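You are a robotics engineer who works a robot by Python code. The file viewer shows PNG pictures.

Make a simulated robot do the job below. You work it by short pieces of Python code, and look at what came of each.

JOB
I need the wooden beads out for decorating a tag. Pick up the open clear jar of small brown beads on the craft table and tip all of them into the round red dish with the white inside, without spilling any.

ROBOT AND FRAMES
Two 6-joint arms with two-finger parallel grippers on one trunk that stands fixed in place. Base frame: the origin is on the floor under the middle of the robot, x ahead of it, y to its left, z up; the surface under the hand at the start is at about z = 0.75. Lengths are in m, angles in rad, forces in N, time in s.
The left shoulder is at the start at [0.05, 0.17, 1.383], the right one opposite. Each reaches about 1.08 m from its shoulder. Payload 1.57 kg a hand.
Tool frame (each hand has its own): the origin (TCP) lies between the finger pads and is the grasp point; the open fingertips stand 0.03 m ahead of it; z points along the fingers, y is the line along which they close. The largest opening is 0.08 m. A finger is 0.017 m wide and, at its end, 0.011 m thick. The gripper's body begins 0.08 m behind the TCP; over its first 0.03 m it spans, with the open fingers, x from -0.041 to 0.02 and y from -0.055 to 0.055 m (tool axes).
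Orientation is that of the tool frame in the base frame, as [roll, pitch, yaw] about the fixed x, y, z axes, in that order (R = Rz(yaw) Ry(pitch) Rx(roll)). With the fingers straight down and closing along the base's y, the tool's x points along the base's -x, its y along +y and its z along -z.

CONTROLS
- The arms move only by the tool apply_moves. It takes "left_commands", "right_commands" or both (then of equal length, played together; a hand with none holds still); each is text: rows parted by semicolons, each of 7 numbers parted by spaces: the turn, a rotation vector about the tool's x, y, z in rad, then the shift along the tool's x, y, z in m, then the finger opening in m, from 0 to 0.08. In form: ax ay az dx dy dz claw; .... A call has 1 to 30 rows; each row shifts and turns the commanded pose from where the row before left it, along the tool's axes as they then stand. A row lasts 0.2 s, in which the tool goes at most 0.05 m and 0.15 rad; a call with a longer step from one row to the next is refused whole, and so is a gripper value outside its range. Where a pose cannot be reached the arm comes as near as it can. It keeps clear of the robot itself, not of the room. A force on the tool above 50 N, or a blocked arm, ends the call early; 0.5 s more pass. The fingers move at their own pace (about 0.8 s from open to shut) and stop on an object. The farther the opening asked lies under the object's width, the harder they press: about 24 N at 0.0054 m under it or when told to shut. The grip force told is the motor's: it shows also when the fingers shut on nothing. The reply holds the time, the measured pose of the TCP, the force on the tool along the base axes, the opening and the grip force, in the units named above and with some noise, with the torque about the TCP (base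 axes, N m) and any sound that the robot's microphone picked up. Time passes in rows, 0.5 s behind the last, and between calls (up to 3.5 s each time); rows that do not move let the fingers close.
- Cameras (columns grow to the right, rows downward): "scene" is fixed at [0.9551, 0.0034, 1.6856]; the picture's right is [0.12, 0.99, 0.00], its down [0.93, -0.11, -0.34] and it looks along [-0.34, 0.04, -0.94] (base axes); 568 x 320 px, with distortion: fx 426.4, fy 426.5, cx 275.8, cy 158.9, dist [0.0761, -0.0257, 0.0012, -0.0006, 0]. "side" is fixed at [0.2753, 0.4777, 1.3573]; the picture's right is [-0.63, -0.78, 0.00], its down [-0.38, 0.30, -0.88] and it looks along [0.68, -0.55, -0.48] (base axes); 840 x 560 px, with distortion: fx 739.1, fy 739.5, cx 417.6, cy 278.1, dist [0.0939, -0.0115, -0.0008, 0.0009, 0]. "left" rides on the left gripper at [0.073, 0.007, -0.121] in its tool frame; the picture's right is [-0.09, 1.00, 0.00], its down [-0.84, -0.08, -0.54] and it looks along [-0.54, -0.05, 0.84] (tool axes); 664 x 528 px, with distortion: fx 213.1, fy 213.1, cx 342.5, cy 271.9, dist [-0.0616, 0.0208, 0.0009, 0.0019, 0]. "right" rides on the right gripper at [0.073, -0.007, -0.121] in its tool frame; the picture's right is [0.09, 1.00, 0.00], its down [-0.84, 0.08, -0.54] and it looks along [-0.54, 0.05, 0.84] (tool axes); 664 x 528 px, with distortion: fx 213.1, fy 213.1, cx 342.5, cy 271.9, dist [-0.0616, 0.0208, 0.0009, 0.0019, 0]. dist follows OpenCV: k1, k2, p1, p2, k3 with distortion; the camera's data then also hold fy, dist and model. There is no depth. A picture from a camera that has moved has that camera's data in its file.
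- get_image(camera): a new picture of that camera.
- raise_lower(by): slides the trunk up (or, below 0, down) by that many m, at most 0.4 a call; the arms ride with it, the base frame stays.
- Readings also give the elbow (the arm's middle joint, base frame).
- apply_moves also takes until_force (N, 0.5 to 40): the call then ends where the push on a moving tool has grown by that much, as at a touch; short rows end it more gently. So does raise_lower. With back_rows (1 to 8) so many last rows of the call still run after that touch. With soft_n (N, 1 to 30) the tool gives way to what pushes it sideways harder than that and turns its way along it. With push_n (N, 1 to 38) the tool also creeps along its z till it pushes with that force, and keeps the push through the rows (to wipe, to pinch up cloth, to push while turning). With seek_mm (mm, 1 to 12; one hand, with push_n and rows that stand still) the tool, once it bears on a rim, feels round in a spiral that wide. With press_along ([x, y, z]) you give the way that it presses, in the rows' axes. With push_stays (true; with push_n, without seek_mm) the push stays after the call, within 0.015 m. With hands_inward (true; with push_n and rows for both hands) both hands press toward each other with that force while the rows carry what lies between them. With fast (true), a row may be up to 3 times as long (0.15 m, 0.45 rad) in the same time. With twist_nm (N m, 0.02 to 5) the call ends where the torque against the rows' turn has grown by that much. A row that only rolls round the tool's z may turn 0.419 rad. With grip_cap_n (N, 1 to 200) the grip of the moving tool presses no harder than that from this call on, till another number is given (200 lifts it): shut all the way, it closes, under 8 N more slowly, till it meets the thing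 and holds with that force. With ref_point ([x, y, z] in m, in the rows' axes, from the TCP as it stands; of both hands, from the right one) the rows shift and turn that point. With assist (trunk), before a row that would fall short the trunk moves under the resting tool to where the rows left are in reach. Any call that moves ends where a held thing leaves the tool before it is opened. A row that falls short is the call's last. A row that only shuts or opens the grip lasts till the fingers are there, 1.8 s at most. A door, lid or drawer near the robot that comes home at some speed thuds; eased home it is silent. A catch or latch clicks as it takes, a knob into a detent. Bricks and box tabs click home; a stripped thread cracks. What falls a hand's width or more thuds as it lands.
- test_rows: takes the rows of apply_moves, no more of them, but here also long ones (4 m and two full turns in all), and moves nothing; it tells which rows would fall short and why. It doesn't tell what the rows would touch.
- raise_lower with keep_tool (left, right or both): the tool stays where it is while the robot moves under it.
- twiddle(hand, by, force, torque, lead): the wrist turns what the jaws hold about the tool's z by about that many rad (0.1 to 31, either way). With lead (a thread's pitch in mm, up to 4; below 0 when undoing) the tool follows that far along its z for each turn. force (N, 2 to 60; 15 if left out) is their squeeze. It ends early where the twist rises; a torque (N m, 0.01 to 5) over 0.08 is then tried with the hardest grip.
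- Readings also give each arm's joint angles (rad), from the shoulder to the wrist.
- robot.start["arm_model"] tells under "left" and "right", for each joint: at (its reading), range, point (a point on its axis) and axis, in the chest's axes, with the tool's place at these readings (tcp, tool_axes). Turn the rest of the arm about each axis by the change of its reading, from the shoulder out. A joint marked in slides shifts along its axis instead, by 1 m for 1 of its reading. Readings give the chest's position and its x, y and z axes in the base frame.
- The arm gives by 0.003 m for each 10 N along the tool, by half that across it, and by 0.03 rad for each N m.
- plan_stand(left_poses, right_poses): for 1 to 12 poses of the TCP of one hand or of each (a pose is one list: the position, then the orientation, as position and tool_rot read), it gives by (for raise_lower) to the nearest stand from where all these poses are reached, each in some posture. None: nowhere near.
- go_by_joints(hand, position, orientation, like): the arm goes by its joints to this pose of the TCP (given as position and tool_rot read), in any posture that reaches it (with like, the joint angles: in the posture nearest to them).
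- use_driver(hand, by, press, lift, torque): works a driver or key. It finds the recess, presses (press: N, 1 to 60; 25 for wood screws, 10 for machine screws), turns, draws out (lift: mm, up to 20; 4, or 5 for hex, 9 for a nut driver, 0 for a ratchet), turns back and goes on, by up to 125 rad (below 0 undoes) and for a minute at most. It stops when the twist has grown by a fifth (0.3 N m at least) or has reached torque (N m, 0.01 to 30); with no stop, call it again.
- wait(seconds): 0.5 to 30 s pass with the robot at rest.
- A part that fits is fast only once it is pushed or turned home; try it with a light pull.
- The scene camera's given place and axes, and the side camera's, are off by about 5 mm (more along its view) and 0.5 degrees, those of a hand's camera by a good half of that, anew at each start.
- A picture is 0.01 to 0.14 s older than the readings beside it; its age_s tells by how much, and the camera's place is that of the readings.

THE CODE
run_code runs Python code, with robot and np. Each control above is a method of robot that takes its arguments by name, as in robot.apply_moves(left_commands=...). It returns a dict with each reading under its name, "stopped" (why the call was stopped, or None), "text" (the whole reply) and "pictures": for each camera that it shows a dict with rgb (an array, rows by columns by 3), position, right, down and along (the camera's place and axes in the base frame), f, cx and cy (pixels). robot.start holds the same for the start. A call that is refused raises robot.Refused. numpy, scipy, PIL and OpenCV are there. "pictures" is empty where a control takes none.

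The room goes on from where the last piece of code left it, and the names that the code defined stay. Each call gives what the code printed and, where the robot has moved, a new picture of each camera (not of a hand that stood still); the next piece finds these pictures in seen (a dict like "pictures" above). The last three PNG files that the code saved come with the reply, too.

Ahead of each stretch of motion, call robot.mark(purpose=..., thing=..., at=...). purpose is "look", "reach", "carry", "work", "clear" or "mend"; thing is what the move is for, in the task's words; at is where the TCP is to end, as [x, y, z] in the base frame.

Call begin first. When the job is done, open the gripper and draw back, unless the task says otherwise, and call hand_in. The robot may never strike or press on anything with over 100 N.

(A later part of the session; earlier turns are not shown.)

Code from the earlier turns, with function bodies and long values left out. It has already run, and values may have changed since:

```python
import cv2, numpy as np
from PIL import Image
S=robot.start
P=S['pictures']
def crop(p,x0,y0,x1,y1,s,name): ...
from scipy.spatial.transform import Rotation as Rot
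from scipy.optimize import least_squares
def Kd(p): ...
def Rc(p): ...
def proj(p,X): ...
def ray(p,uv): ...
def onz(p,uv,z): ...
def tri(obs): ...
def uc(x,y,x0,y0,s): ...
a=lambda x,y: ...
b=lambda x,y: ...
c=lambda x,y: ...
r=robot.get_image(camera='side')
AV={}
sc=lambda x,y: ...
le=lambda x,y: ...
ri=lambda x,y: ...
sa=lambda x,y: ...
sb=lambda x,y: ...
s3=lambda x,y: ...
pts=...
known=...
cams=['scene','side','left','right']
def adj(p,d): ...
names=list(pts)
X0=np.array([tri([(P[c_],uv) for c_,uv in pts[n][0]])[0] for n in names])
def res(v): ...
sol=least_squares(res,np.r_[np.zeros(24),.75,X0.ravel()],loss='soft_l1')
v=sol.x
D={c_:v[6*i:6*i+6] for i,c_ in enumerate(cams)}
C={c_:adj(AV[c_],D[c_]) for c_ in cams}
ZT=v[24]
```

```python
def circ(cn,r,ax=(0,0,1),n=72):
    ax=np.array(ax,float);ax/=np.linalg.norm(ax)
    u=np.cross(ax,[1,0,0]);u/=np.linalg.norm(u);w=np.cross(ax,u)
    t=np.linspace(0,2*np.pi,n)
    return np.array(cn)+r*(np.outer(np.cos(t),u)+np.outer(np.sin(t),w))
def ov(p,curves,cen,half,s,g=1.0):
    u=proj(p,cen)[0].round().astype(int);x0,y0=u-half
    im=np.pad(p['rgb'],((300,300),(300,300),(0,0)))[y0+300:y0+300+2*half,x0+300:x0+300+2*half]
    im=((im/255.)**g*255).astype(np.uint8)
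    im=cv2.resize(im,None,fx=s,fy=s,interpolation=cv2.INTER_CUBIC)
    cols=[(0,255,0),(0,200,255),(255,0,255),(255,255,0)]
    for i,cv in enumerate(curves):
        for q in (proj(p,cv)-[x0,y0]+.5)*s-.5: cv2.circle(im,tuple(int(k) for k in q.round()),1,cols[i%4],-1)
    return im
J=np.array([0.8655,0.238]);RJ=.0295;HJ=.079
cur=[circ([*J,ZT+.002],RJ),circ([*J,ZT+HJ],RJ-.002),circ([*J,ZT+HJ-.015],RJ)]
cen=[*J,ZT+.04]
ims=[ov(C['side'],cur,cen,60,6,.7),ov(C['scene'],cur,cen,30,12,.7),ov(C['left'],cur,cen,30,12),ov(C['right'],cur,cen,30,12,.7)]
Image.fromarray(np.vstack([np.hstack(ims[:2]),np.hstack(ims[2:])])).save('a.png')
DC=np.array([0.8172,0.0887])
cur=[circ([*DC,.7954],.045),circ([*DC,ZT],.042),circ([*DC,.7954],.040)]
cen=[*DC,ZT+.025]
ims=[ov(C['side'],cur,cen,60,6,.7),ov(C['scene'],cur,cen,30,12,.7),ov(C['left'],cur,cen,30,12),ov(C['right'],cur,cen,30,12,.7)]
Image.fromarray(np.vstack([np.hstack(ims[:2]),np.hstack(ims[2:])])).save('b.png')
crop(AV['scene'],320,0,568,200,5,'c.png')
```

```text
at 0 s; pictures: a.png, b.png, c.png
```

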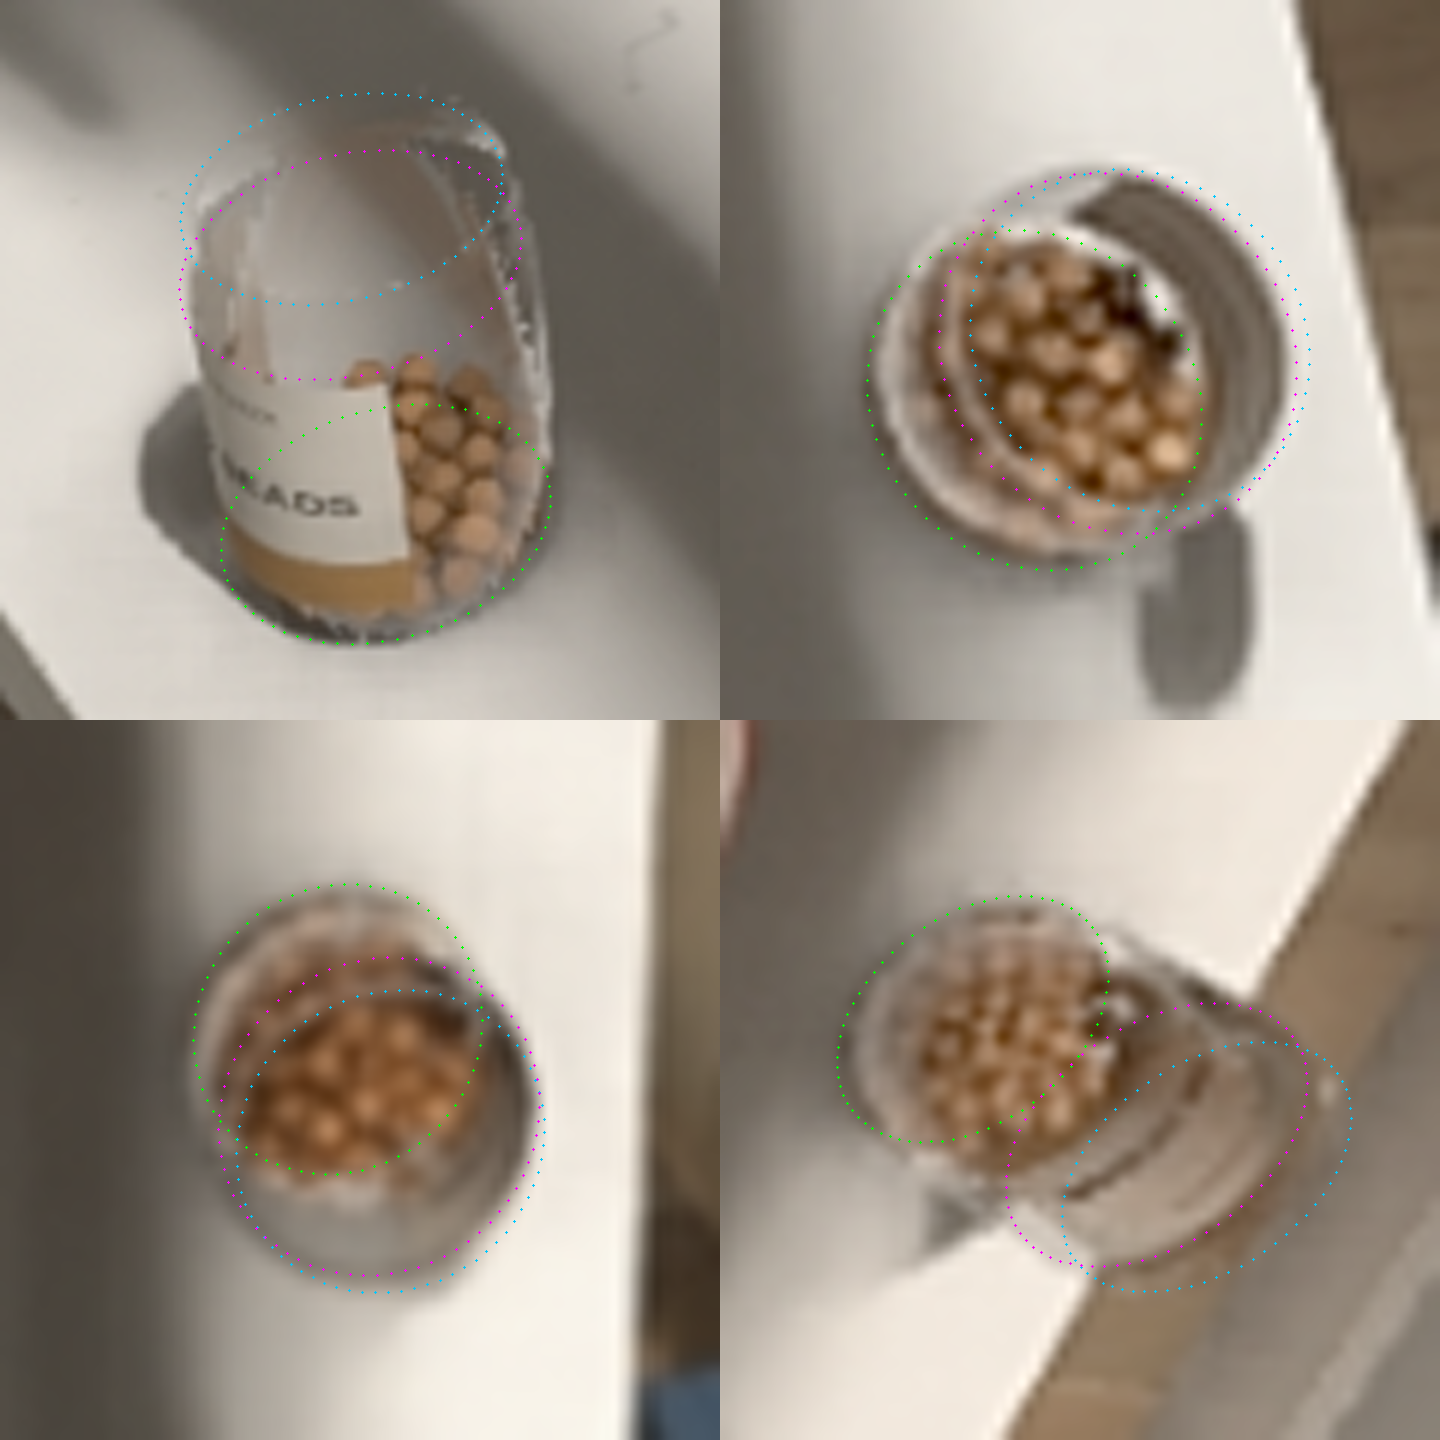

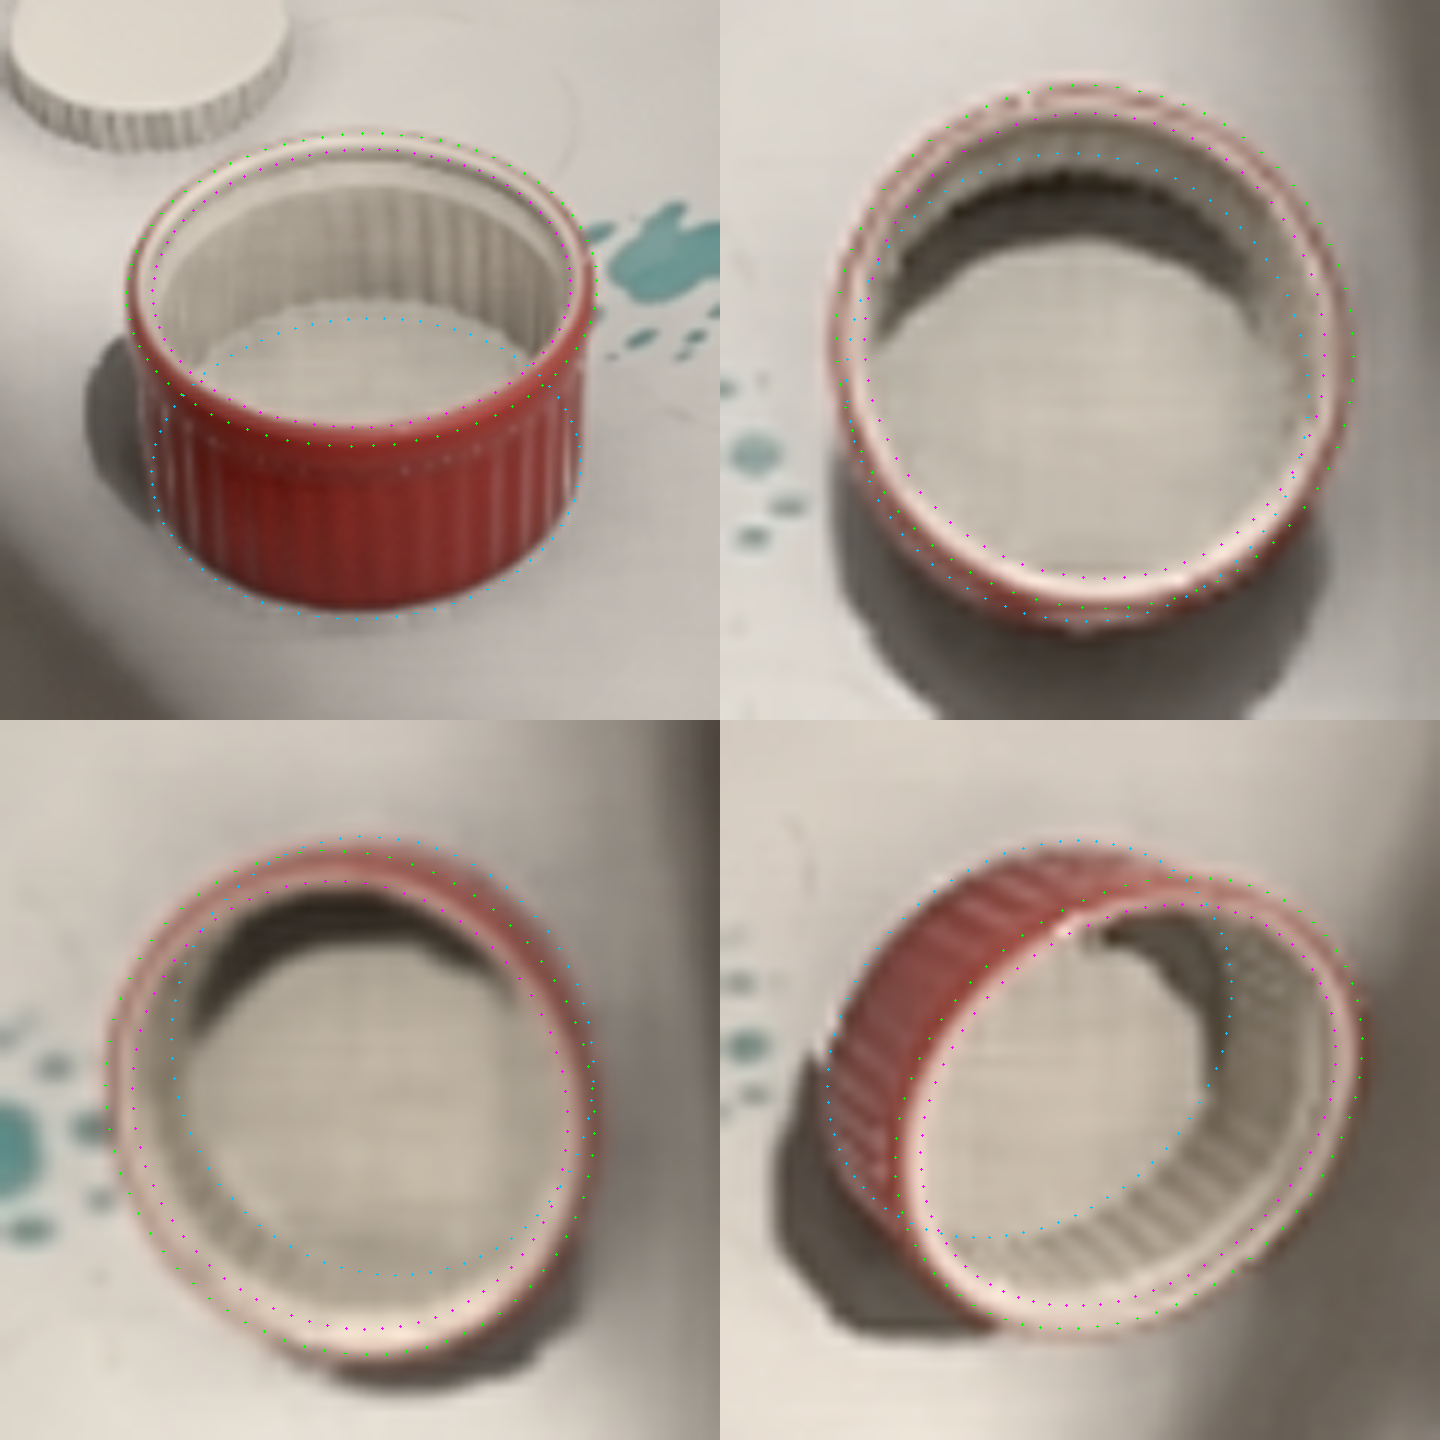

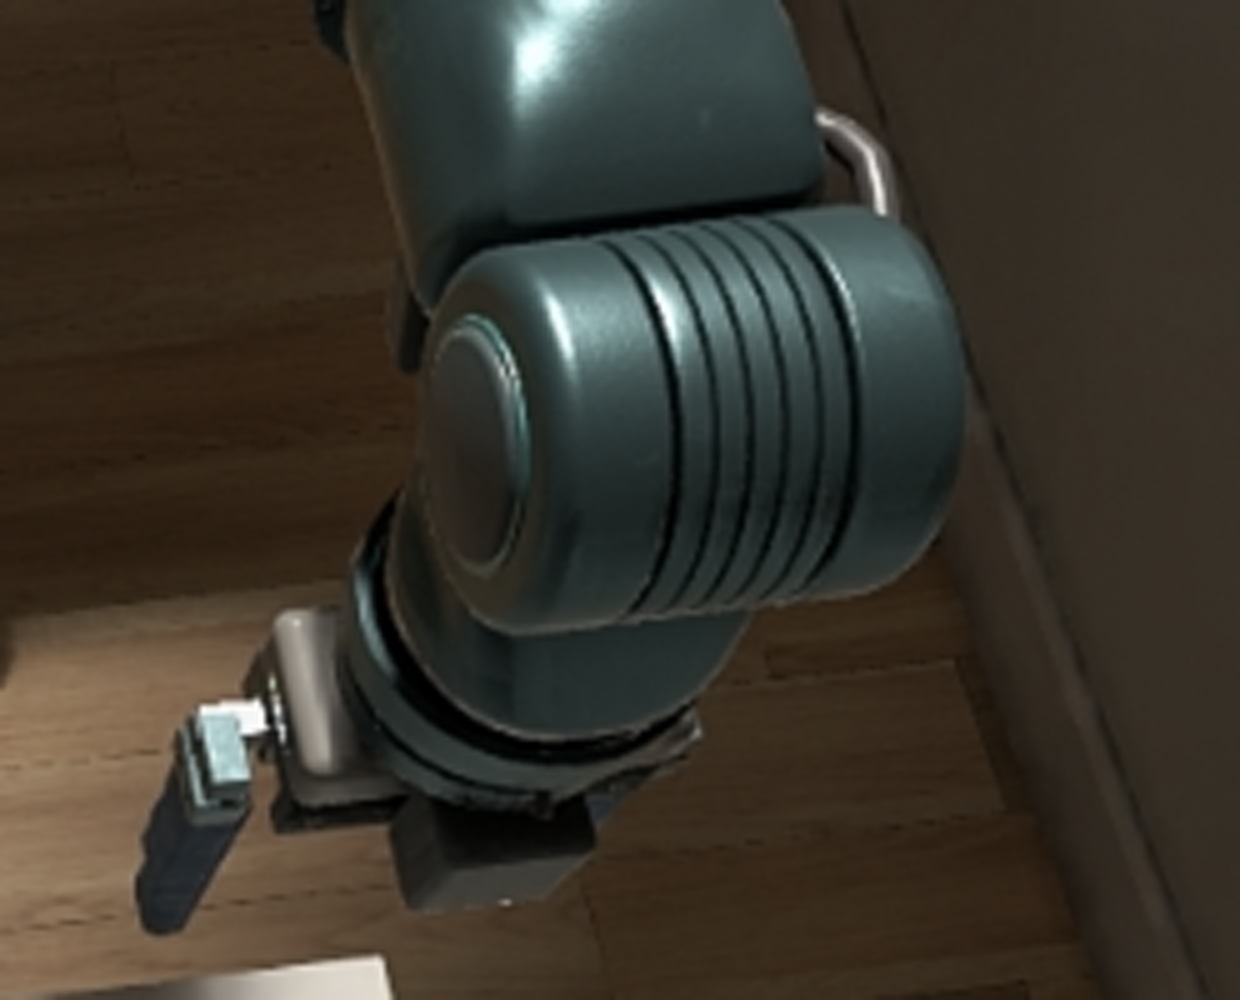

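```python
J=np.array([0.8650,0.2372]);RJ=.029;HJ=.077;DC=np.array([0.8175,0.0887]);ZR=0.797
for dz in [0.02,0.04,0.06,0.1,0.3,-0.04,-0.07]:
    print(dz,robot.test_rows(left_commands=f"0 0 0 0 0 {dz} 0.08")['text'])
print(robot.test_rows(left_commands="0 0 0 0 0 0.2 0.08",right_commands="0 0 0 0.2 0 0.2 0.08")['text'])
print(robot.test_rows(left_commands="0 0 0 0 0 0.03 0.08",right_commands="0 0 0 0.2 0 0.03 0.08")['text'])
print(robot.test_rows(right_commands="0 0 0 0.22 0 0 0.08")['text'])
rv=lambda v:Rot.from_rotvec(v).as_matrix()
R0=np.diag([-1.,1,-1]);LW=0.2217
def fkR(q1,q5,q6,q7): return rv([0,0,q1])@rv([-q5,0,0])@rv([0,-(q6+np.pi/2),0])@rv([0,0,q7])@R0
def ik(p,R):
    w=p-LW*R[:,2];d=w[:2]-[0.0503,0.17];q1=np.arctan2(d[1],d[0])
    z=rv([0,0,-q1])@R[:,2];q6=-np.arccos(z[0]);q5=np.arctan2(-z[1],-z[2])
    M=fkR(q1,q5,q6,0).T@R;q7=-np.arctan2(M[1,0],M[0,0])
    return np.array([q1,np.linalg.norm(d),w[2],q5,q6,q7])
def fk(q):
    R=fkR(q[0],*q[3:]);w=np.array([0.0503+q[1]*np.cos(q[0]),0.17+q[1]*np.sin(q[0]),q[2]])
    return w+LW*R[:,2],R
def Rg(th,psi):
    z=np.array([np.cos(th),0,-np.sin(th)]);x=np.array([np.sin(th),0,np.cos(th)])
    return rv([0,0,psi])@np.c_[x,np.cross(z,x),z]
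for th in [.3,.35,.4]:
  for psi in [0,-.05,-.1]:
    print(th,psi,ik(np.array([*J,.784]),Rg(th,psi)).round(3))
RG=Rg(.35,-.04)
print(robot.plan_stand(left_poses=[[*J,.784,*Rot.from_matrix(RG).as_euler('xyz')]])['text'])
```

```text
0.02 left hand would fall short: row 1 (row 1: the arm can't take that pose from this posture; short by 0.02 m and 0.0 rad; no clear posture reaches the last pose from here; with assist the robot looks for a place from which the rows are in reach)
0.04 left hand would fall short: row 1 (row 1: the arm can't take that pose from this posture; short by 0.039 m and 0.0 rad; no clear posture reaches the last pose from here; with assist the robot looks for a place from which the rows are in reach)
0.06 left hand would fall short: row 1 (row 1: the arm can't take that pose from this posture; short by 0.06 m and 0.0 rad; no clear posture reaches the last pose from here; with assist the robot looks for a place from which the rows are in reach)
0.1 left hand would fall short: row 1 (row 1: the arm can't take that pose from this posture; short by 0.099 m and 0.0 rad; the last pose is in reach with the trunk moved by -0.1 m; with assist the robot looks for a place from which the rows are in reach)
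0.3 left hand would fall short: row 1 (row 1: the arm can't take that pose from this posture; short by 0.299 m and 0.0 rad; the last pose is in reach with the trunk moved by -0.3 m; with assist the robot looks for a place from which the rows are in reach)
-0.04 left hand would fall short: row 1 (row 1: the arm can't take that pose from this posture; short by 0.041 m and 0.0 rad; no clear posture reaches the last pose from here; with assist the robot looks for a place from which the rows are in reach)
-0.07 left hand would fall short: row 1 (row 1: the arm can't take that pose from this posture; short by 0.07 m and 0.0 rad; no clear posture reaches the last pose from here; with assist the robot looks for a place from which the rows are in reach)
left hand would fall short: row 1 (row 1: the arm can't take that pose from this posture; short by 0.2 m and 0.0 rad; the last pose is in reach with the trunk moved by -0.2 m; with assist the robot looks for a place from which the rows are in reach)
right hand would fall short: row 1 (row 1: the arm can't take that pose from this posture; short by 0.282 m and 0.0 rad; the last pose is in reach with the trunk moved by -0.2 m; with assist the robot looks for a place from which the rows are in reach)
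left hand would fall short: row 1 (row 1: the arm can't take that pose from this posture; short by 0.03 m and 0.0 rad; no clear posture reaches the last pose from here; with assist the robot looks for a place from which the rows are in reach)
right hand would fall short: row 1 (row 1: the arm can't take that pose from this posture; short by 0.192 m and 0.0 rad; no clear posture reaches the last pose from here; with assist the robot looks for a place from which the rows are in reach)
every row is in reach
0.3 0 [ 0.111  0.607  0.85   0.344 -0.319  2.781]
0.3 -0.05 [ 0.128  0.608  0.85   0.52  -0.348  2.594]
0.3 -0.1 [ 0.145  0.61   0.85   0.665 -0.385  2.439]
0.35 0 [ 0.11   0.61   0.86   0.293 -0.366  2.829]
0.35 -0.05 [ 0.127  0.612  0.86   0.45  -0.391  2.66 ]
0.35 -0.1 [ 0.144  0.614  0.86   0.584 -0.424  2.514]
0.4 0 [ 0.11   0.614  0.87   0.253 -0.414  2.866]
0.4 -0.05 [ 0.126  0.616  0.87   0.393 -0.435  2.713]
0.4 -0.1 [ 0.142  0.618  0.87   0.516 -0.464  2.576]
by: None
at 0 s; pictures: scene, side
```

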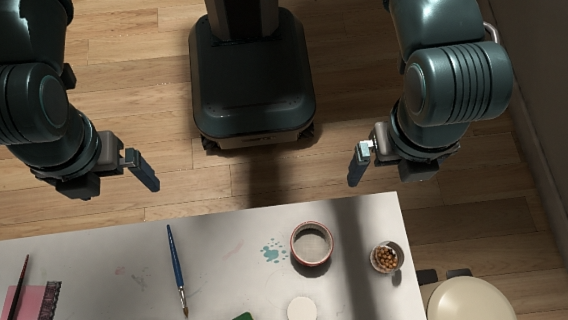

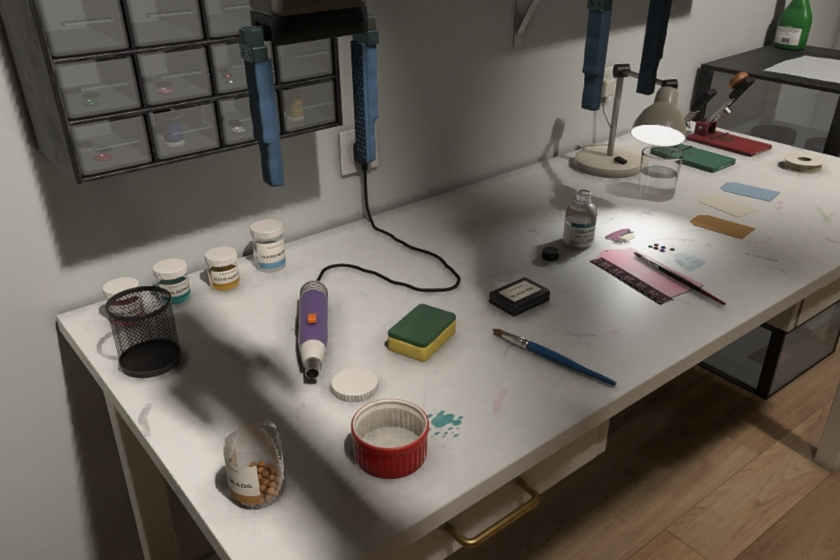

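```python
def pose(r,h='left'): return np.array(r[h+'_position'],float),Rot.from_euler('xyz',r[h+'_tool_rot']).as_matrix()
def rows(p,R,seq,g):
    out=[];g=np.broadcast_to(g,len(seq));mx=[0,0]
    for (p1,R1),gi in zip(seq,g):
        a_=Rot.from_matrix(R.T@R1).as_rotvec();d=R.T@(p1-p)
        mx=[max(mx[0],np.linalg.norm(a_)),max(mx[1],np.linalg.norm(d))]
        out.append(' '.join(f'{x:.6f}' for x in [*a_,*d,gi]));p,R=p1,R1
    print('rows',len(out),'max step',np.round(mx,4))
    return '; '.join(out)
def ease(n,f=.25):
    t=(np.arange(n)+.5)/n;v=np.minimum(1,np.minimum(t,1-t)/f);return np.cumsum(v)/v.sum()
p0,Rs=pose(S);q0=ik(p0,Rs);print(q0)
GH=0.033
RG=Rg(.35,-.03);PG=np.array([*J,ZT+GH]);appr=np.array([np.cos(-.03),np.sin(-.03),0])
PP=PG-0.085*appr
qp=ik(PP,RG);print(qp);DROP=qp[2]-q0[2];print(DROP)
q1=qp.copy();q1[2]=q0[2]
seq=[fk(q0+(q1-q0)*s) for s in ease(27,.15)]
L=rows(p0,Rs,seq,.08)
pr,Rr=pose(S,'right');dr=np.array([-np.cos(.028),np.sin(.028),0])*.18
Rt=rows(pr,Rr,[(pr+dr*s,Rr) for s in ease(27)],.08)
print(robot.test_rows(left_commands=L,right_commands=Rt)['text'])
print(robot.test_rows(left_commands=rows(p0,Rs,seq[8::9],.08))['text'])
print(seq[-1][0], np.array([s[0] for s in seq]).max(0))
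```

```text
[-3.98386725e-05  7.44665438e-01  1.38259896e+00 -5.84756715e-04
 -1.57379788e+00  2.63072569e-03]
[ 0.14468806  0.52708053  0.85942322  0.44436976 -0.3895601   2.66626023]
-0.5231757429161762
rows 27 max step [0.1462 0.0125]
rows 27 max step [0.     0.0089]
every row is in reach
rows 3 max step [1.2769 0.0829]
left hand would fall short: row 1, 2 (row 1: the arm can't take that pose from this posture; short by 0.019 m and 0.82 rad; another posture of the arm reaches the last pose; with assist the robot looks for a place from which the rows are in reach)
[0.78003825 0.23974962 1.30657852] [0.81030253 0.23974962 1.30657852]
at 0 s; pictures: scene, side
```

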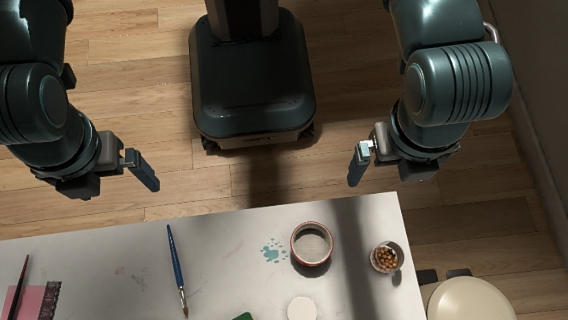

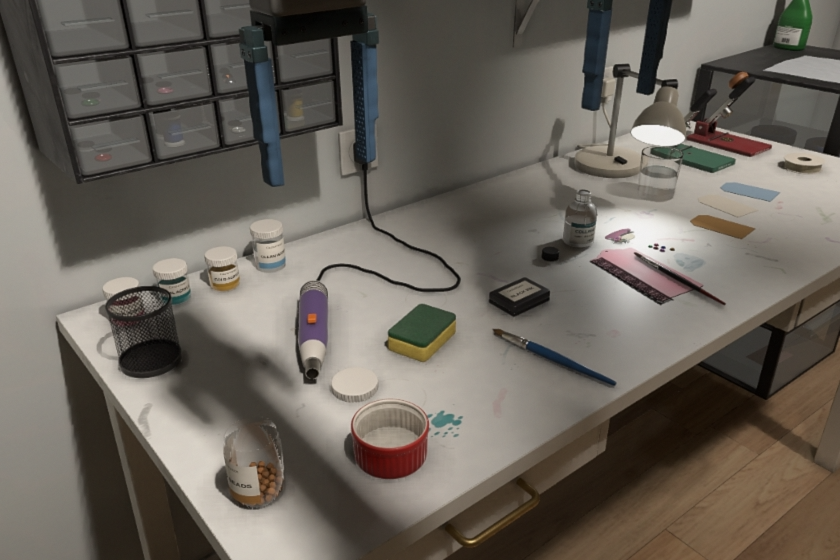

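```python
from scipy.optimize import brentq
from scipy.interpolate import PchipInterpolator
RN=.026
def setgrasp(pg,Rg_,jb):
    global tj,Rtj,wj
    tj=pg-jb;Rtj=Rg_.copy();wj=tj-LW*Rg_[:,2]   # tool in jar frame
setgrasp(PG,RG,np.array([*J,ZT]))
def jarpose(p,R):
    Rj=R@Rtj.T;return p-Rj@tj,Rj
def pourpose(al,lip,wz,be=0.):
    A=rv([0,0,be])@rv([al,0,0]);o=lip-A@np.array([0,-RN,HJ])
    g=brentq(lambda g:(o+A@rv([0,0,g])@wj)[2]-wz,-1.3,1.)
    Rj=A@rv([0,0,g]);return o+Rj@tj,Rj@Rtj
jp=np.vstack([circ([0,0,z],RJ if z<HJ-.010 else RN+.0005) for z in np.linspace(0,HJ,32)])
def box(x,y,z,n=9): return np.array(np.meshgrid(np.linspace(*x,n),np.linspace(*y,n),np.linspace(*z,3*n))).reshape(3,-1).T
fp=np.vstack([box((-.01,.01),(s*RJ,s*(RJ+.012)),(0,.031),4) for s in(1,-1)]+[box((-.011,.011),(s*RJ,s*(RJ+.017)),(-.08,0),9) for s in(1,-1)])
bp=np.vstack([box((-.041,.02),(-.055,.055),(-.11,-.08)),box((.03,.095),(-.025,.035),(-.15,-.10))]+[circ([0,0,z],.052) for z in np.linspace(-.25,-.11,15)])
def clr(X):
    r=np.linalg.norm(X[:,:2]-DC,axis=1)
    d=np.hypot(np.maximum(np.abs(r-.0425)-.003,0),np.maximum(X[:,2]-ZR,0))
    t=np.hypot(np.maximum(.7186-X[:,0],0),np.maximum(X[:,2]-ZT,0))
    return round(d.min()*1000,1),round(t.min()*1000,1)
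def report(p,R):
    o,Rj=jarpose(p,R);ax=Rj[:,2];dn=np.array([0,0,-1.])+ax[2]*ax;dn/=np.linalg.norm(dn)+1e-9
    print('tilt %.0f'%np.degrees(np.arccos(np.clip(ax[2],-1,1))),'tcp',p.round(3),'lip',(o+HJ*ax+RN*dn-[*DC,ZR]).round(4),'q',ik(p,R).round(3),'jar',clr(jp@Rj.T+o),'fing',clr(fp@R.T+p),'body',clr(bp@R.T+p))
AL=[55,70,80,90,100,115,135]
lz=PchipInterpolator(AL,[.030,.019,.014,.011,.008,.006,.005]);ly=PchipInterpolator(AL,[.025,.018,.018,.018,.018,.018,.018])
LIFT=.04;WZ=qp[2]+LIFT
def pp(al): return pourpose(np.radians(al),np.array([DC[0],DC[1]+ly(al),ZR+lz(al)]),WZ)
qa=ik(PG+[0,0,LIFT],RG);qb=ik(*pp(55))
report(PP,RG);report(PG,RG)
for s in np.linspace(0,1,9): report(*fk(qa+(qb-qa)*s))
for al in range(60,136,5): report(*pp(al))
```

```text
tilt 0 tcp [0.78  0.24  0.783] lip [-0.0375  0.151   0.0304] q [ 0.145  0.527  0.859  0.444 -0.39   2.666] jar (np.float64(81.1), np.float64(0.0)) fing (np.float64(63.8), np.float64(13.0)) body (np.float64(105.1), np.float64(34.1))
tilt 0 tcp [0.865 0.237 0.783] lip [0.0475 0.1485 0.0304] q [ 0.121  0.611  0.859  0.39  -0.38   2.725] jar (np.float64(81.4), np.float64(0.0)) fing (np.float64(58.4), np.float64(13.0)) body (np.float64(56.0), np.float64(21.9))
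tilt 0 tcp [0.865 0.237 0.823] lip [0.0475 0.1485 0.0704] q [ 0.121  0.611  0.899  0.39  -0.38   2.725] jar (np.float64(81.4), np.float64(40.0)) fing (np.float64(64.4), np.float64(53.0)) body (np.float64(61.9), np.float64(61.9))
tilt 7 tcp [0.859 0.226 0.819] lip [0.0467 0.1063 0.0621] q [ 0.096  0.605  0.899  0.263 -0.387  2.733] jar (np.float64(70.5), np.float64(31.9)) fing (np.float64(50.6), np.float64(42.8)) body (np.float64(55.9), np.float64(53.0))
tilt 14 tcp [0.853 0.215 0.815] lip [0.0406 0.0911 0.0545] q [ 0.071  0.599  0.899  0.135 -0.395  2.741] jar (np.float64(58.8), np.float64(25.6)) fing (np.float64(39.5), np.float64(34.3)) body (np.float64(49.7), np.float64(45.6))
tilt 21 tcp [0.847 0.206 0.813] lip [0.0341 0.0774 0.0477] q [ 0.046  0.594  0.899  0.008 -0.402  2.749] jar (np.float64(47.1), np.float64(21.2)) fing (np.float64(28.9), np.float64(27.5)) body (np.float64(44.1), np.float64(39.6))
tilt 28 tcp [0.841 0.197 0.812] lip [0.0275 0.0649 0.0418] q [ 0.021  0.588  0.899 -0.119 -0.41   2.757] jar (np.float64(35.9), np.float64(18.7)) fing (np.float64(18.6), np.float64(22.6)) body (np.float64(39.5), np.float64(35.4))
tilt 34 tcp [0.835 0.188 0.812] lip [0.0207 0.0536 0.0369] q [-0.004  0.582  0.899 -0.246 -0.417  2.765] jar (np.float64(26.0), np.float64(18.3)) fing (np.float64(9.7), np.float64(19.7)) body (np.float64(36.5), np.float64(32.8))
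tilt 41 tcp [0.829 0.18  0.814] lip [0.0138 0.0433 0.0333] q [-0.029  0.576  0.899 -0.373 -0.425  2.773] jar (np.float64(18.0), np.float64(20.1)) fing (np.float64(3.4), np.float64(19.0)) body (np.float64(35.2), np.float64(32.1))
tilt 48 tcp [0.823 0.173 0.818] lip [0.0069 0.0338 0.031 ] q [-0.054  0.57   0.899 -0.5   -0.432  2.781] jar (np.float64(12.5), np.float64(24.0)) fing (np.float64(0.0), np.float64(20.5)) body (np.float64(35.6), np.float64(33.2))
tilt 55 tcp [0.818 0.165 0.823] lip [0.    0.025 0.03 ] q [-0.079  0.565  0.899 -0.627 -0.44   2.789] jar (np.float64(9.9), np.float64(30.0)) fing (np.float64(0.0), np.float64(24.2)) body (np.float64(38.5), np.float64(36.1))
tilt 60 tcp [0.818 0.161 0.823] lip [0.     0.0215 0.0259] q [-0.093  0.566  0.899 -0.689 -0.46   2.762] jar (np.float64(7.5), np.float64(31.4)) fing (np.float64(0.0), np.float64(23.6)) body (np.float64(37.2), np.float64(37.2))
tilt 65 tcp [0.818 0.159 0.824] lip [0.     0.019  0.0222] q [-0.106  0.568  0.899 -0.749 -0.482  2.734] jar (np.float64(6.0), np.float64(33.5)) fing (np.float64(0.0), np.float64(23.8)) body (np.float64(36.6), np.float64(39.0))
tilt 70 tcp [0.818 0.157 0.825] lip [0.    0.018 0.019] q [-0.118  0.569  0.899 -0.807 -0.504  2.704] jar (np.float64(5.4), np.float64(36.4)) fing (np.float64(0.0), np.float64(24.9)) body (np.float64(36.5), np.float64(41.7))
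tilt 75 tcp [0.818 0.156 0.827] lip [0.     0.018  0.0162] q [-0.129  0.571  0.899 -0.863 -0.526  2.67 ] jar (np.float64(5.6), np.float64(40.0)) fing (np.float64(0.5), np.float64(26.6)) body (np.float64(36.8), np.float64(45.1))
tilt 80 tcp [0.818 0.155 0.829] lip [0.    0.018 0.014] q [-0.14   0.573  0.899 -0.918 -0.551  2.637] jar (np.float64(6.0), np.float64(44.3)) fing (np.float64(2.8), np.float64(29.2)) body (np.float64(37.3), np.float64(49.2))
tilt 85 tcp [0.818 0.153 0.831] lip [0.     0.018  0.0124] q [-0.153  0.575  0.899 -0.973 -0.576  2.603] jar (np.float64(7.1), np.float64(49.3)) fing (np.float64(4.7), np.float64(32.4)) body (np.float64(37.9), np.float64(52.9))
tilt 90 tcp [0.818 0.151 0.834] lip [0.    0.018 0.011] q [-0.166  0.577  0.899 -1.025 -0.604  2.565] jar (np.float64(8.0), np.float64(54.6)) fing (np.float64(6.0), np.float64(34.4)) body (np.float64(38.6), np.float64(52.8))
tilt 95 tcp [0.818 0.148 0.836] lip [0.     0.018  0.0094] q [-0.179  0.58   0.899 -1.069 -0.636  2.519] jar (np.float64(8.2), np.float64(54.1)) fing (np.float64(7.3), np.float64(36.4)) body (np.float64(39.2), np.float64(53.0))
tilt 100 tcp [0.818 0.146 0.838] lip [0.    0.018 0.008] q [-0.194  0.584  0.899 -1.112 -0.672  2.471] jar (np.float64(8.6), np.float64(53.8)) fing (np.float64(8.5), np.float64(38.8)) body (np.float64(39.6), np.float64(53.7))
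tilt 105 tcp [0.818 0.142 0.841] lip [0.     0.018  0.0071] q [-0.209  0.588  0.899 -1.152 -0.711  2.42 ] jar (np.float64(9.5), np.float64(53.3)) fing (np.float64(10.0), np.float64(41.8)) body (np.float64(40.1), np.float64(50.3))
tilt 110 tcp [0.818 0.139 0.843] lip [0.     0.018  0.0065] q [-0.225  0.593  0.899 -1.19  -0.755  2.365] jar (np.float64(10.5), np.float64(52.6)) fing (np.float64(11.6), np.float64(45.1)) body (np.float64(40.9), np.float64(44.8))
tilt 115 tcp [0.818 0.136 0.845] lip [0.    0.018 0.006] q [-0.242  0.599  0.899 -1.224 -0.805  2.307] jar (np.float64(11.5), np.float64(52.2)) fing (np.float64(13.5), np.float64(48.7)) body (np.float64(41.8), np.float64(39.8))
tilt 120 tcp [0.818 0.132 0.847] lip [0.     0.018  0.0056] q [-0.26   0.607  0.899 -1.256 -0.864  2.243] jar (np.float64(12.7), np.float64(51.8)) fing (np.float64(15.6), np.float64(52.5)) body (np.float64(42.9), np.float64(35.3))
tilt 125 tcp [0.818 0.128 0.849] lip [0.     0.018  0.0053] q [-0.28   0.618  0.899 -1.284 -0.936  2.175] jar (np.float64(13.7), np.float64(51.5)) fing (np.float64(18.1), np.float64(56.4)) body (np.float64(44.2), np.float64(31.4))
tilt 130 tcp [0.818 0.124 0.85 ] lip [0.     0.018  0.0051] q [-0.3    0.631  0.899 -1.308 -1.023  2.1  ] jar (np.float64(14.7), np.float64(51.3)) fing (np.float64(21.0), np.float64(60.6)) body (np.float64(45.3), np.float64(28.2))
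tilt 135 tcp [0.818 0.119 0.851] lip [0.    0.018 0.005] q [-0.322  0.65   0.899 -1.33  -1.135  2.019] jar (np.float64(15.8), np.float64(51.2)) fing (np.float64(24.6), np.float64(65.1)) body (np.float64(45.9), np.float64(25.8))
at 0 s; pictures: none, as the robot has not moved
```

```python
robot.mark(purpose="reach",thing="open clear jar of small brown beads",at=[float(x) for x in PG])
r=robot.apply_moves(left_commands=L,right_commands=Rt);print(r['text'])
pl,Rl=pose(r);print(pl-seq[-1][0],Rot.from_matrix(Rl@RG.T).as_rotvec())
if r['stopped'] is None and np.linalg.norm(pl-seq[-1][0])<.01 and r['right_position'][0]<.6:
    r=robot.raise_lower(by=-0.4);print(r['text'])
```

```text
clock: 6.0
left_position: [0.7808, 0.2389, 1.3069]
left_tool_rot: [3.14, -1.224, -0.034]
left_ft_force: [0.0, 0.5, 0.7]
left_ft_torque: [-0.03, -0.01, 0.01]
left_gripper_width: 0.0798
left_gripper_force: 0.0
left_joint angles: [0.145, 0.0, 0.045, 0.084, 0.459, -0.387, 2.651]
left_elbow: [0.4725, 0.2323, 1.3822]
right_position: [0.5863, -0.1839, 1.1606]
right_tool_rot: [3.141, -0.001, -3.141]
right_ft_force: [0.4, -0.4, 0.4]
right_ft_torque: [0.0, -0.01, 0.01]
right_gripper_width: 0.0799
right_gripper_force: 0.0
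right_joint angles: [0.026, 0.0, 0.056, 0.08, 0.0, -1.573, -0.026]
right_elbow: [0.4857, -0.1794, 1.3802]
left joints allow a turn about the tool's z of: [5.585, -0.349]
right joints allow a turn about the tool's z of: [2.967, -2.967]
trunk travel left (down, up): [-0.888, 0.082]
chest position: [0.0025, 0.0003, 1.3826]
chest axes: [[1.0, 0.0, -0.0012], [0.0, 1.0, -0.0001], [0.0012, 0.0001, 1.0]]
[ 0.00076175 -0.00084962  0.00032148] [-0.00064594 -0.00318464 -0.00549697]
clock: 11.0
left_position: [0.7796, 0.24, 0.9061]
left_tool_rot: [-3.14, -1.226, -0.037]
left_ft_force: [0.8, -0.5, -0.6]
left_ft_torque: [-0.05, 0.01, 0.02]
left_gripper_width: 0.0798
left_gripper_force: 0.0
left_joint angles: [0.147, 0.0, 0.045, 0.082, 0.463, -0.387, 2.646]
left_elbow: [0.4705, 0.2305, 0.9822]
right_position: [0.5876, -0.1839, 0.7611]
right_tool_rot: [3.141, -0.001, -3.141]
right_ft_force: [0.4, 0.5, 0.1]
right_ft_torque: [0.01, -0.01, -0.01]
right_gripper_width: 0.0799
right_gripper_force: 0.1
right_joint angles: [0.026, 0.0, 0.056, 0.08, 0.0, -1.573, -0.026]
right_elbow: [0.4879, -0.1805, 0.9843]
trunk travel left (down, up): [-0.488, 0.482]
chest position: [0.0015, -0.0003, 0.9819]
chest axes: [[1.0, 0.0, -0.0012], [0.0, 1.0, -0.0001], [0.0012, 0.0001, 1.0]]
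at 11 s; pictures: scene, right, left, side
```

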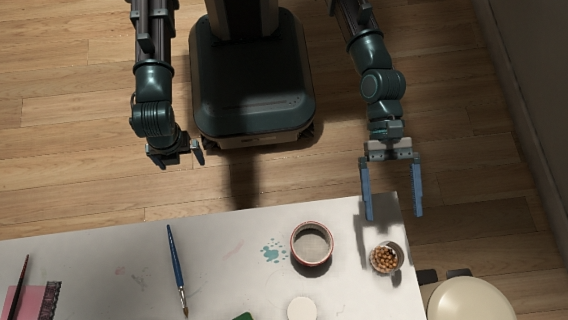

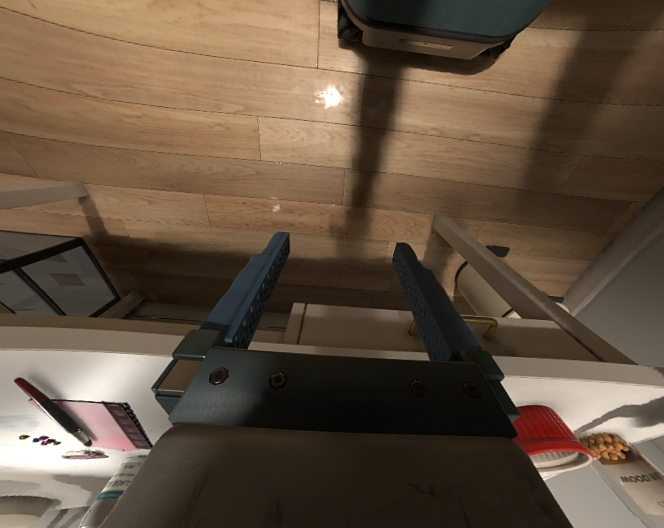

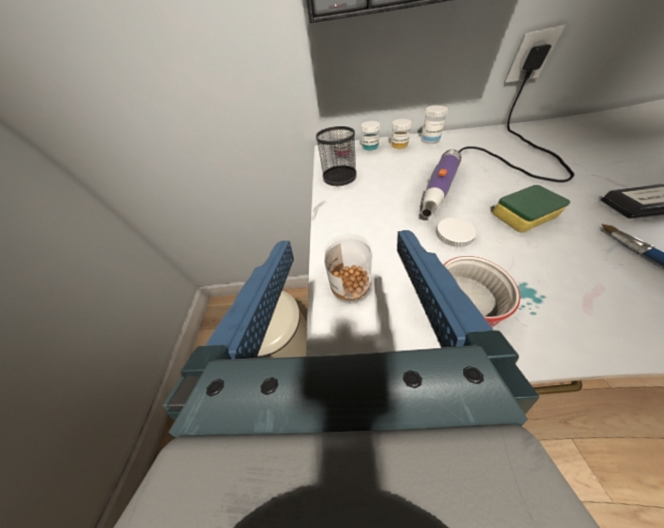

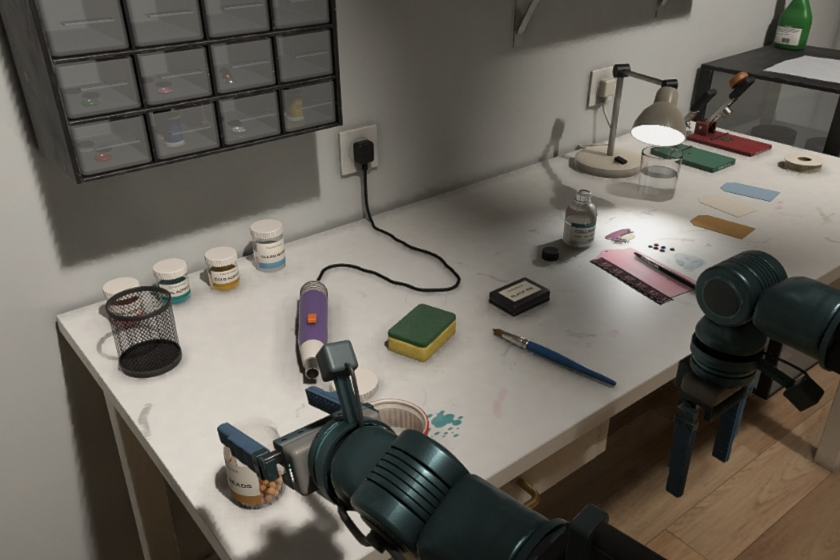

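```python
def cal(pics): return {k:adj(p,D[k]) for k,p in pics.items()}
Q=cal(seen);pl,Rl=pose(r)
cur=[circ([*J,ZT+.002],RJ),circ([*J,ZT+HJ],RN),circ([*J,ZT+HJ-.015],RJ)]
cd=[circ([*DC,.7954],.045),circ([*DC,ZT],.042),circ([*DC,.7954],.040)]
Image.fromarray(np.hstack([ov(Q['left'],cur,[*J,.79],45,8),ov(Q['left'],cd,[*DC,.79],60,6)])).save('a.png')
def line(a_,b_,n=25): return np.linspace(a_,b_,n)
def fing(p,R,w):
    o=[]
    for s in(1,-1):
        o.append(np.vstack([line([x,s*y,-.08],[x,s*y,.03]) for x in(.0085,) for y in (w/2,w/2+.011)])@R.T+p)
    return o
hand=fing(pl,Rl,.08)+[np.vstack([circ([0,0,z],.045) for z in(-.15,)])@Rl.T+pl, np.vstack([line([-.041,0,-.08],[-.041,0,-.3]),line([-.06,0,-.08],[-.06,0,-.3])])@Rl.T+pl]
Image.fromarray(ov(Q['side'],hand,pl-.13*Rl[:,2],150,4,.6)).save('b.png')
Image.fromarray(np.hstack([ov(Q['scene'],hand[:2],pl-.04*Rl[:,2],60,6,.7),ov(Q['right'],cur+cd,[.84,.17,.79],90,4,.7)])).save('c.png')
```

```text
at 11 s; pictures: a.png, b.png, c.png
```

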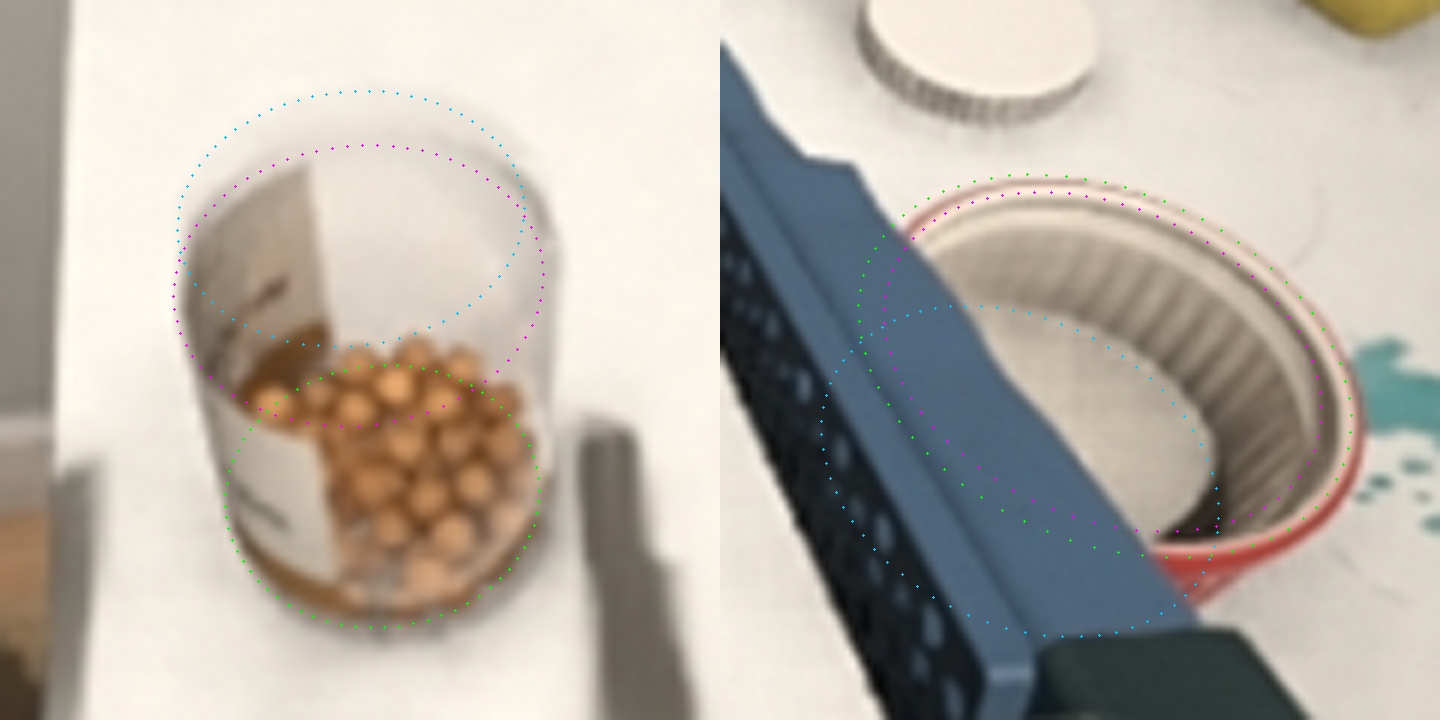

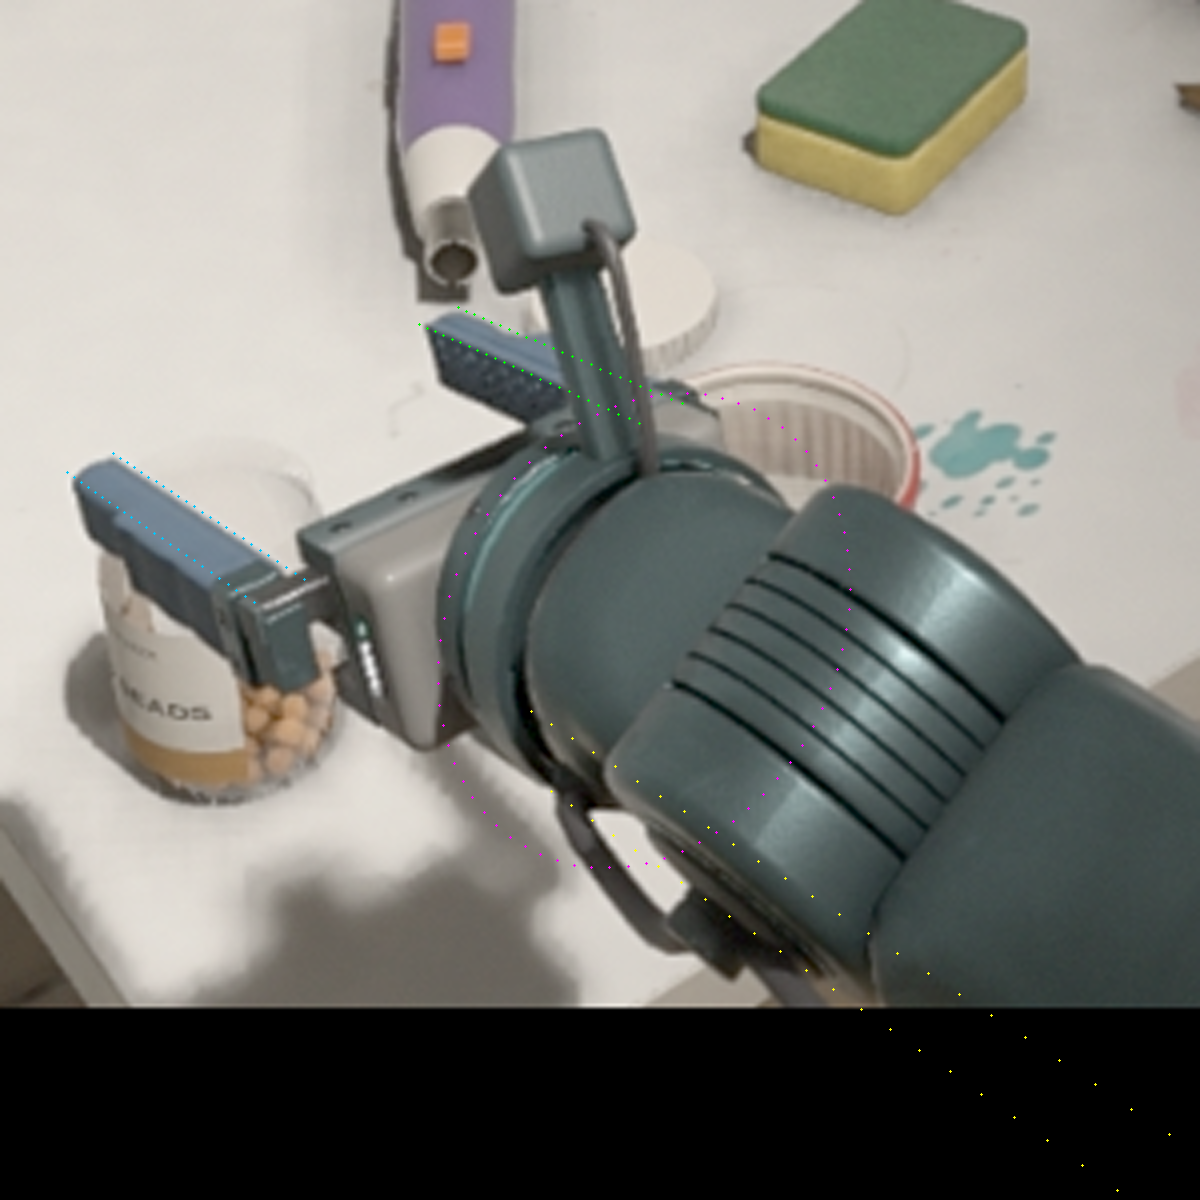

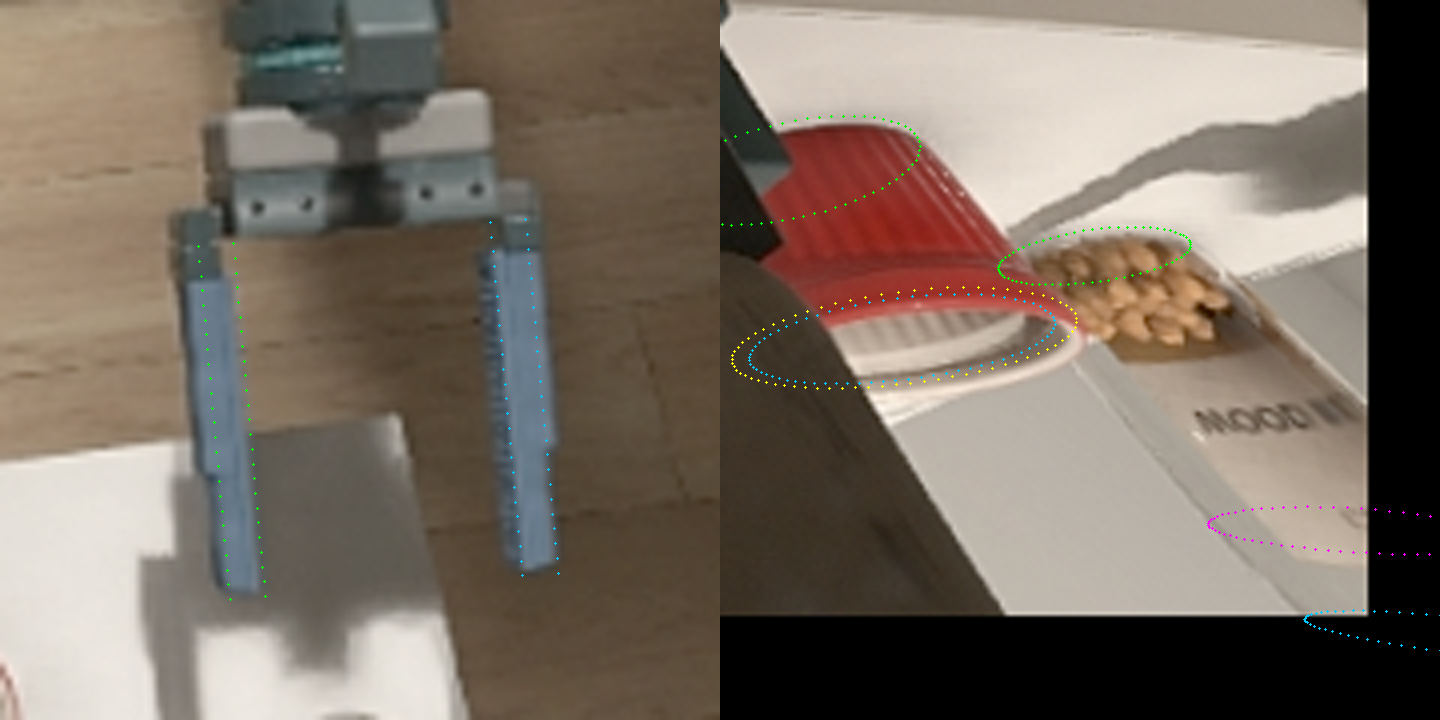

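```python
r=robot.raise_lower(by=-0.123);print(r['text'])
J=np.array([0.8648,0.2362])
Q={k:adj(robot.get_image(camera=k)['pictures'][k],D[k]) for k in ['left','scene','side']};pl,Rl=pose(r)
cur=[circ([*J,ZT+.002],RJ),circ([*J,ZT+HJ],RN),circ([*J,ZT+HJ-.015],RJ)]
Image.fromarray(np.hstack([ov(Q['left'],cur,[*J,.795],60,6,1.6),ov(Q['left'],[],[*J,.795],60,6,2.5)])).save('a.png')
Image.fromarray(np.hstack([ov(Q['scene'],cur+fing(pl,Rl,.08),[.83,.236,.79],45,8,.7),ov(Q['side'],cur+fing(pl,Rl,.08),[.83,.236,.79],90,4,.7)])).save('b.png')
```

```text
clock: 13.0
left_position: [0.7798, 0.2393, 0.7836]
left_tool_rot: [-3.14, -1.221, -0.035]
left_ft_force: [-0.1, -0.7, -0.1]
left_ft_torque: [0.01, 0.02, 0.0]
left_gripper_width: 0.0798
left_gripper_force: 0.1
left_joint angles: [0.145, 0.0, 0.044, 0.082, 0.461, -0.387, 2.648]
left_elbow: [0.4736, 0.2302, 0.8638]
right_position: [0.5848, -0.1841, 0.6392]
right_tool_rot: [3.141, -0.001, -3.141]
right_ft_force: [0.0, 0.6, 0.5]
right_ft_torque: [-0.01, -0.05, 0.0]
right_gripper_width: 0.0799
right_gripper_force: 0.0
right_joint angles: [0.026, 0.0, 0.056, 0.08, 0.0, -1.571, -0.026]
right_elbow: [0.4839, -0.184, 0.8596]
trunk travel left (down, up): [-0.365, 0.605]
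chest position: [0.0019, 0.0007, 0.8582]
chest axes: [[1.0, 0.0, -0.0012], [0.0, 1.0, -0.0001], [0.0012, 0.0001, 1.0]]
at 13 s; pictures: scene, right, left, side, a.png, b.png
```

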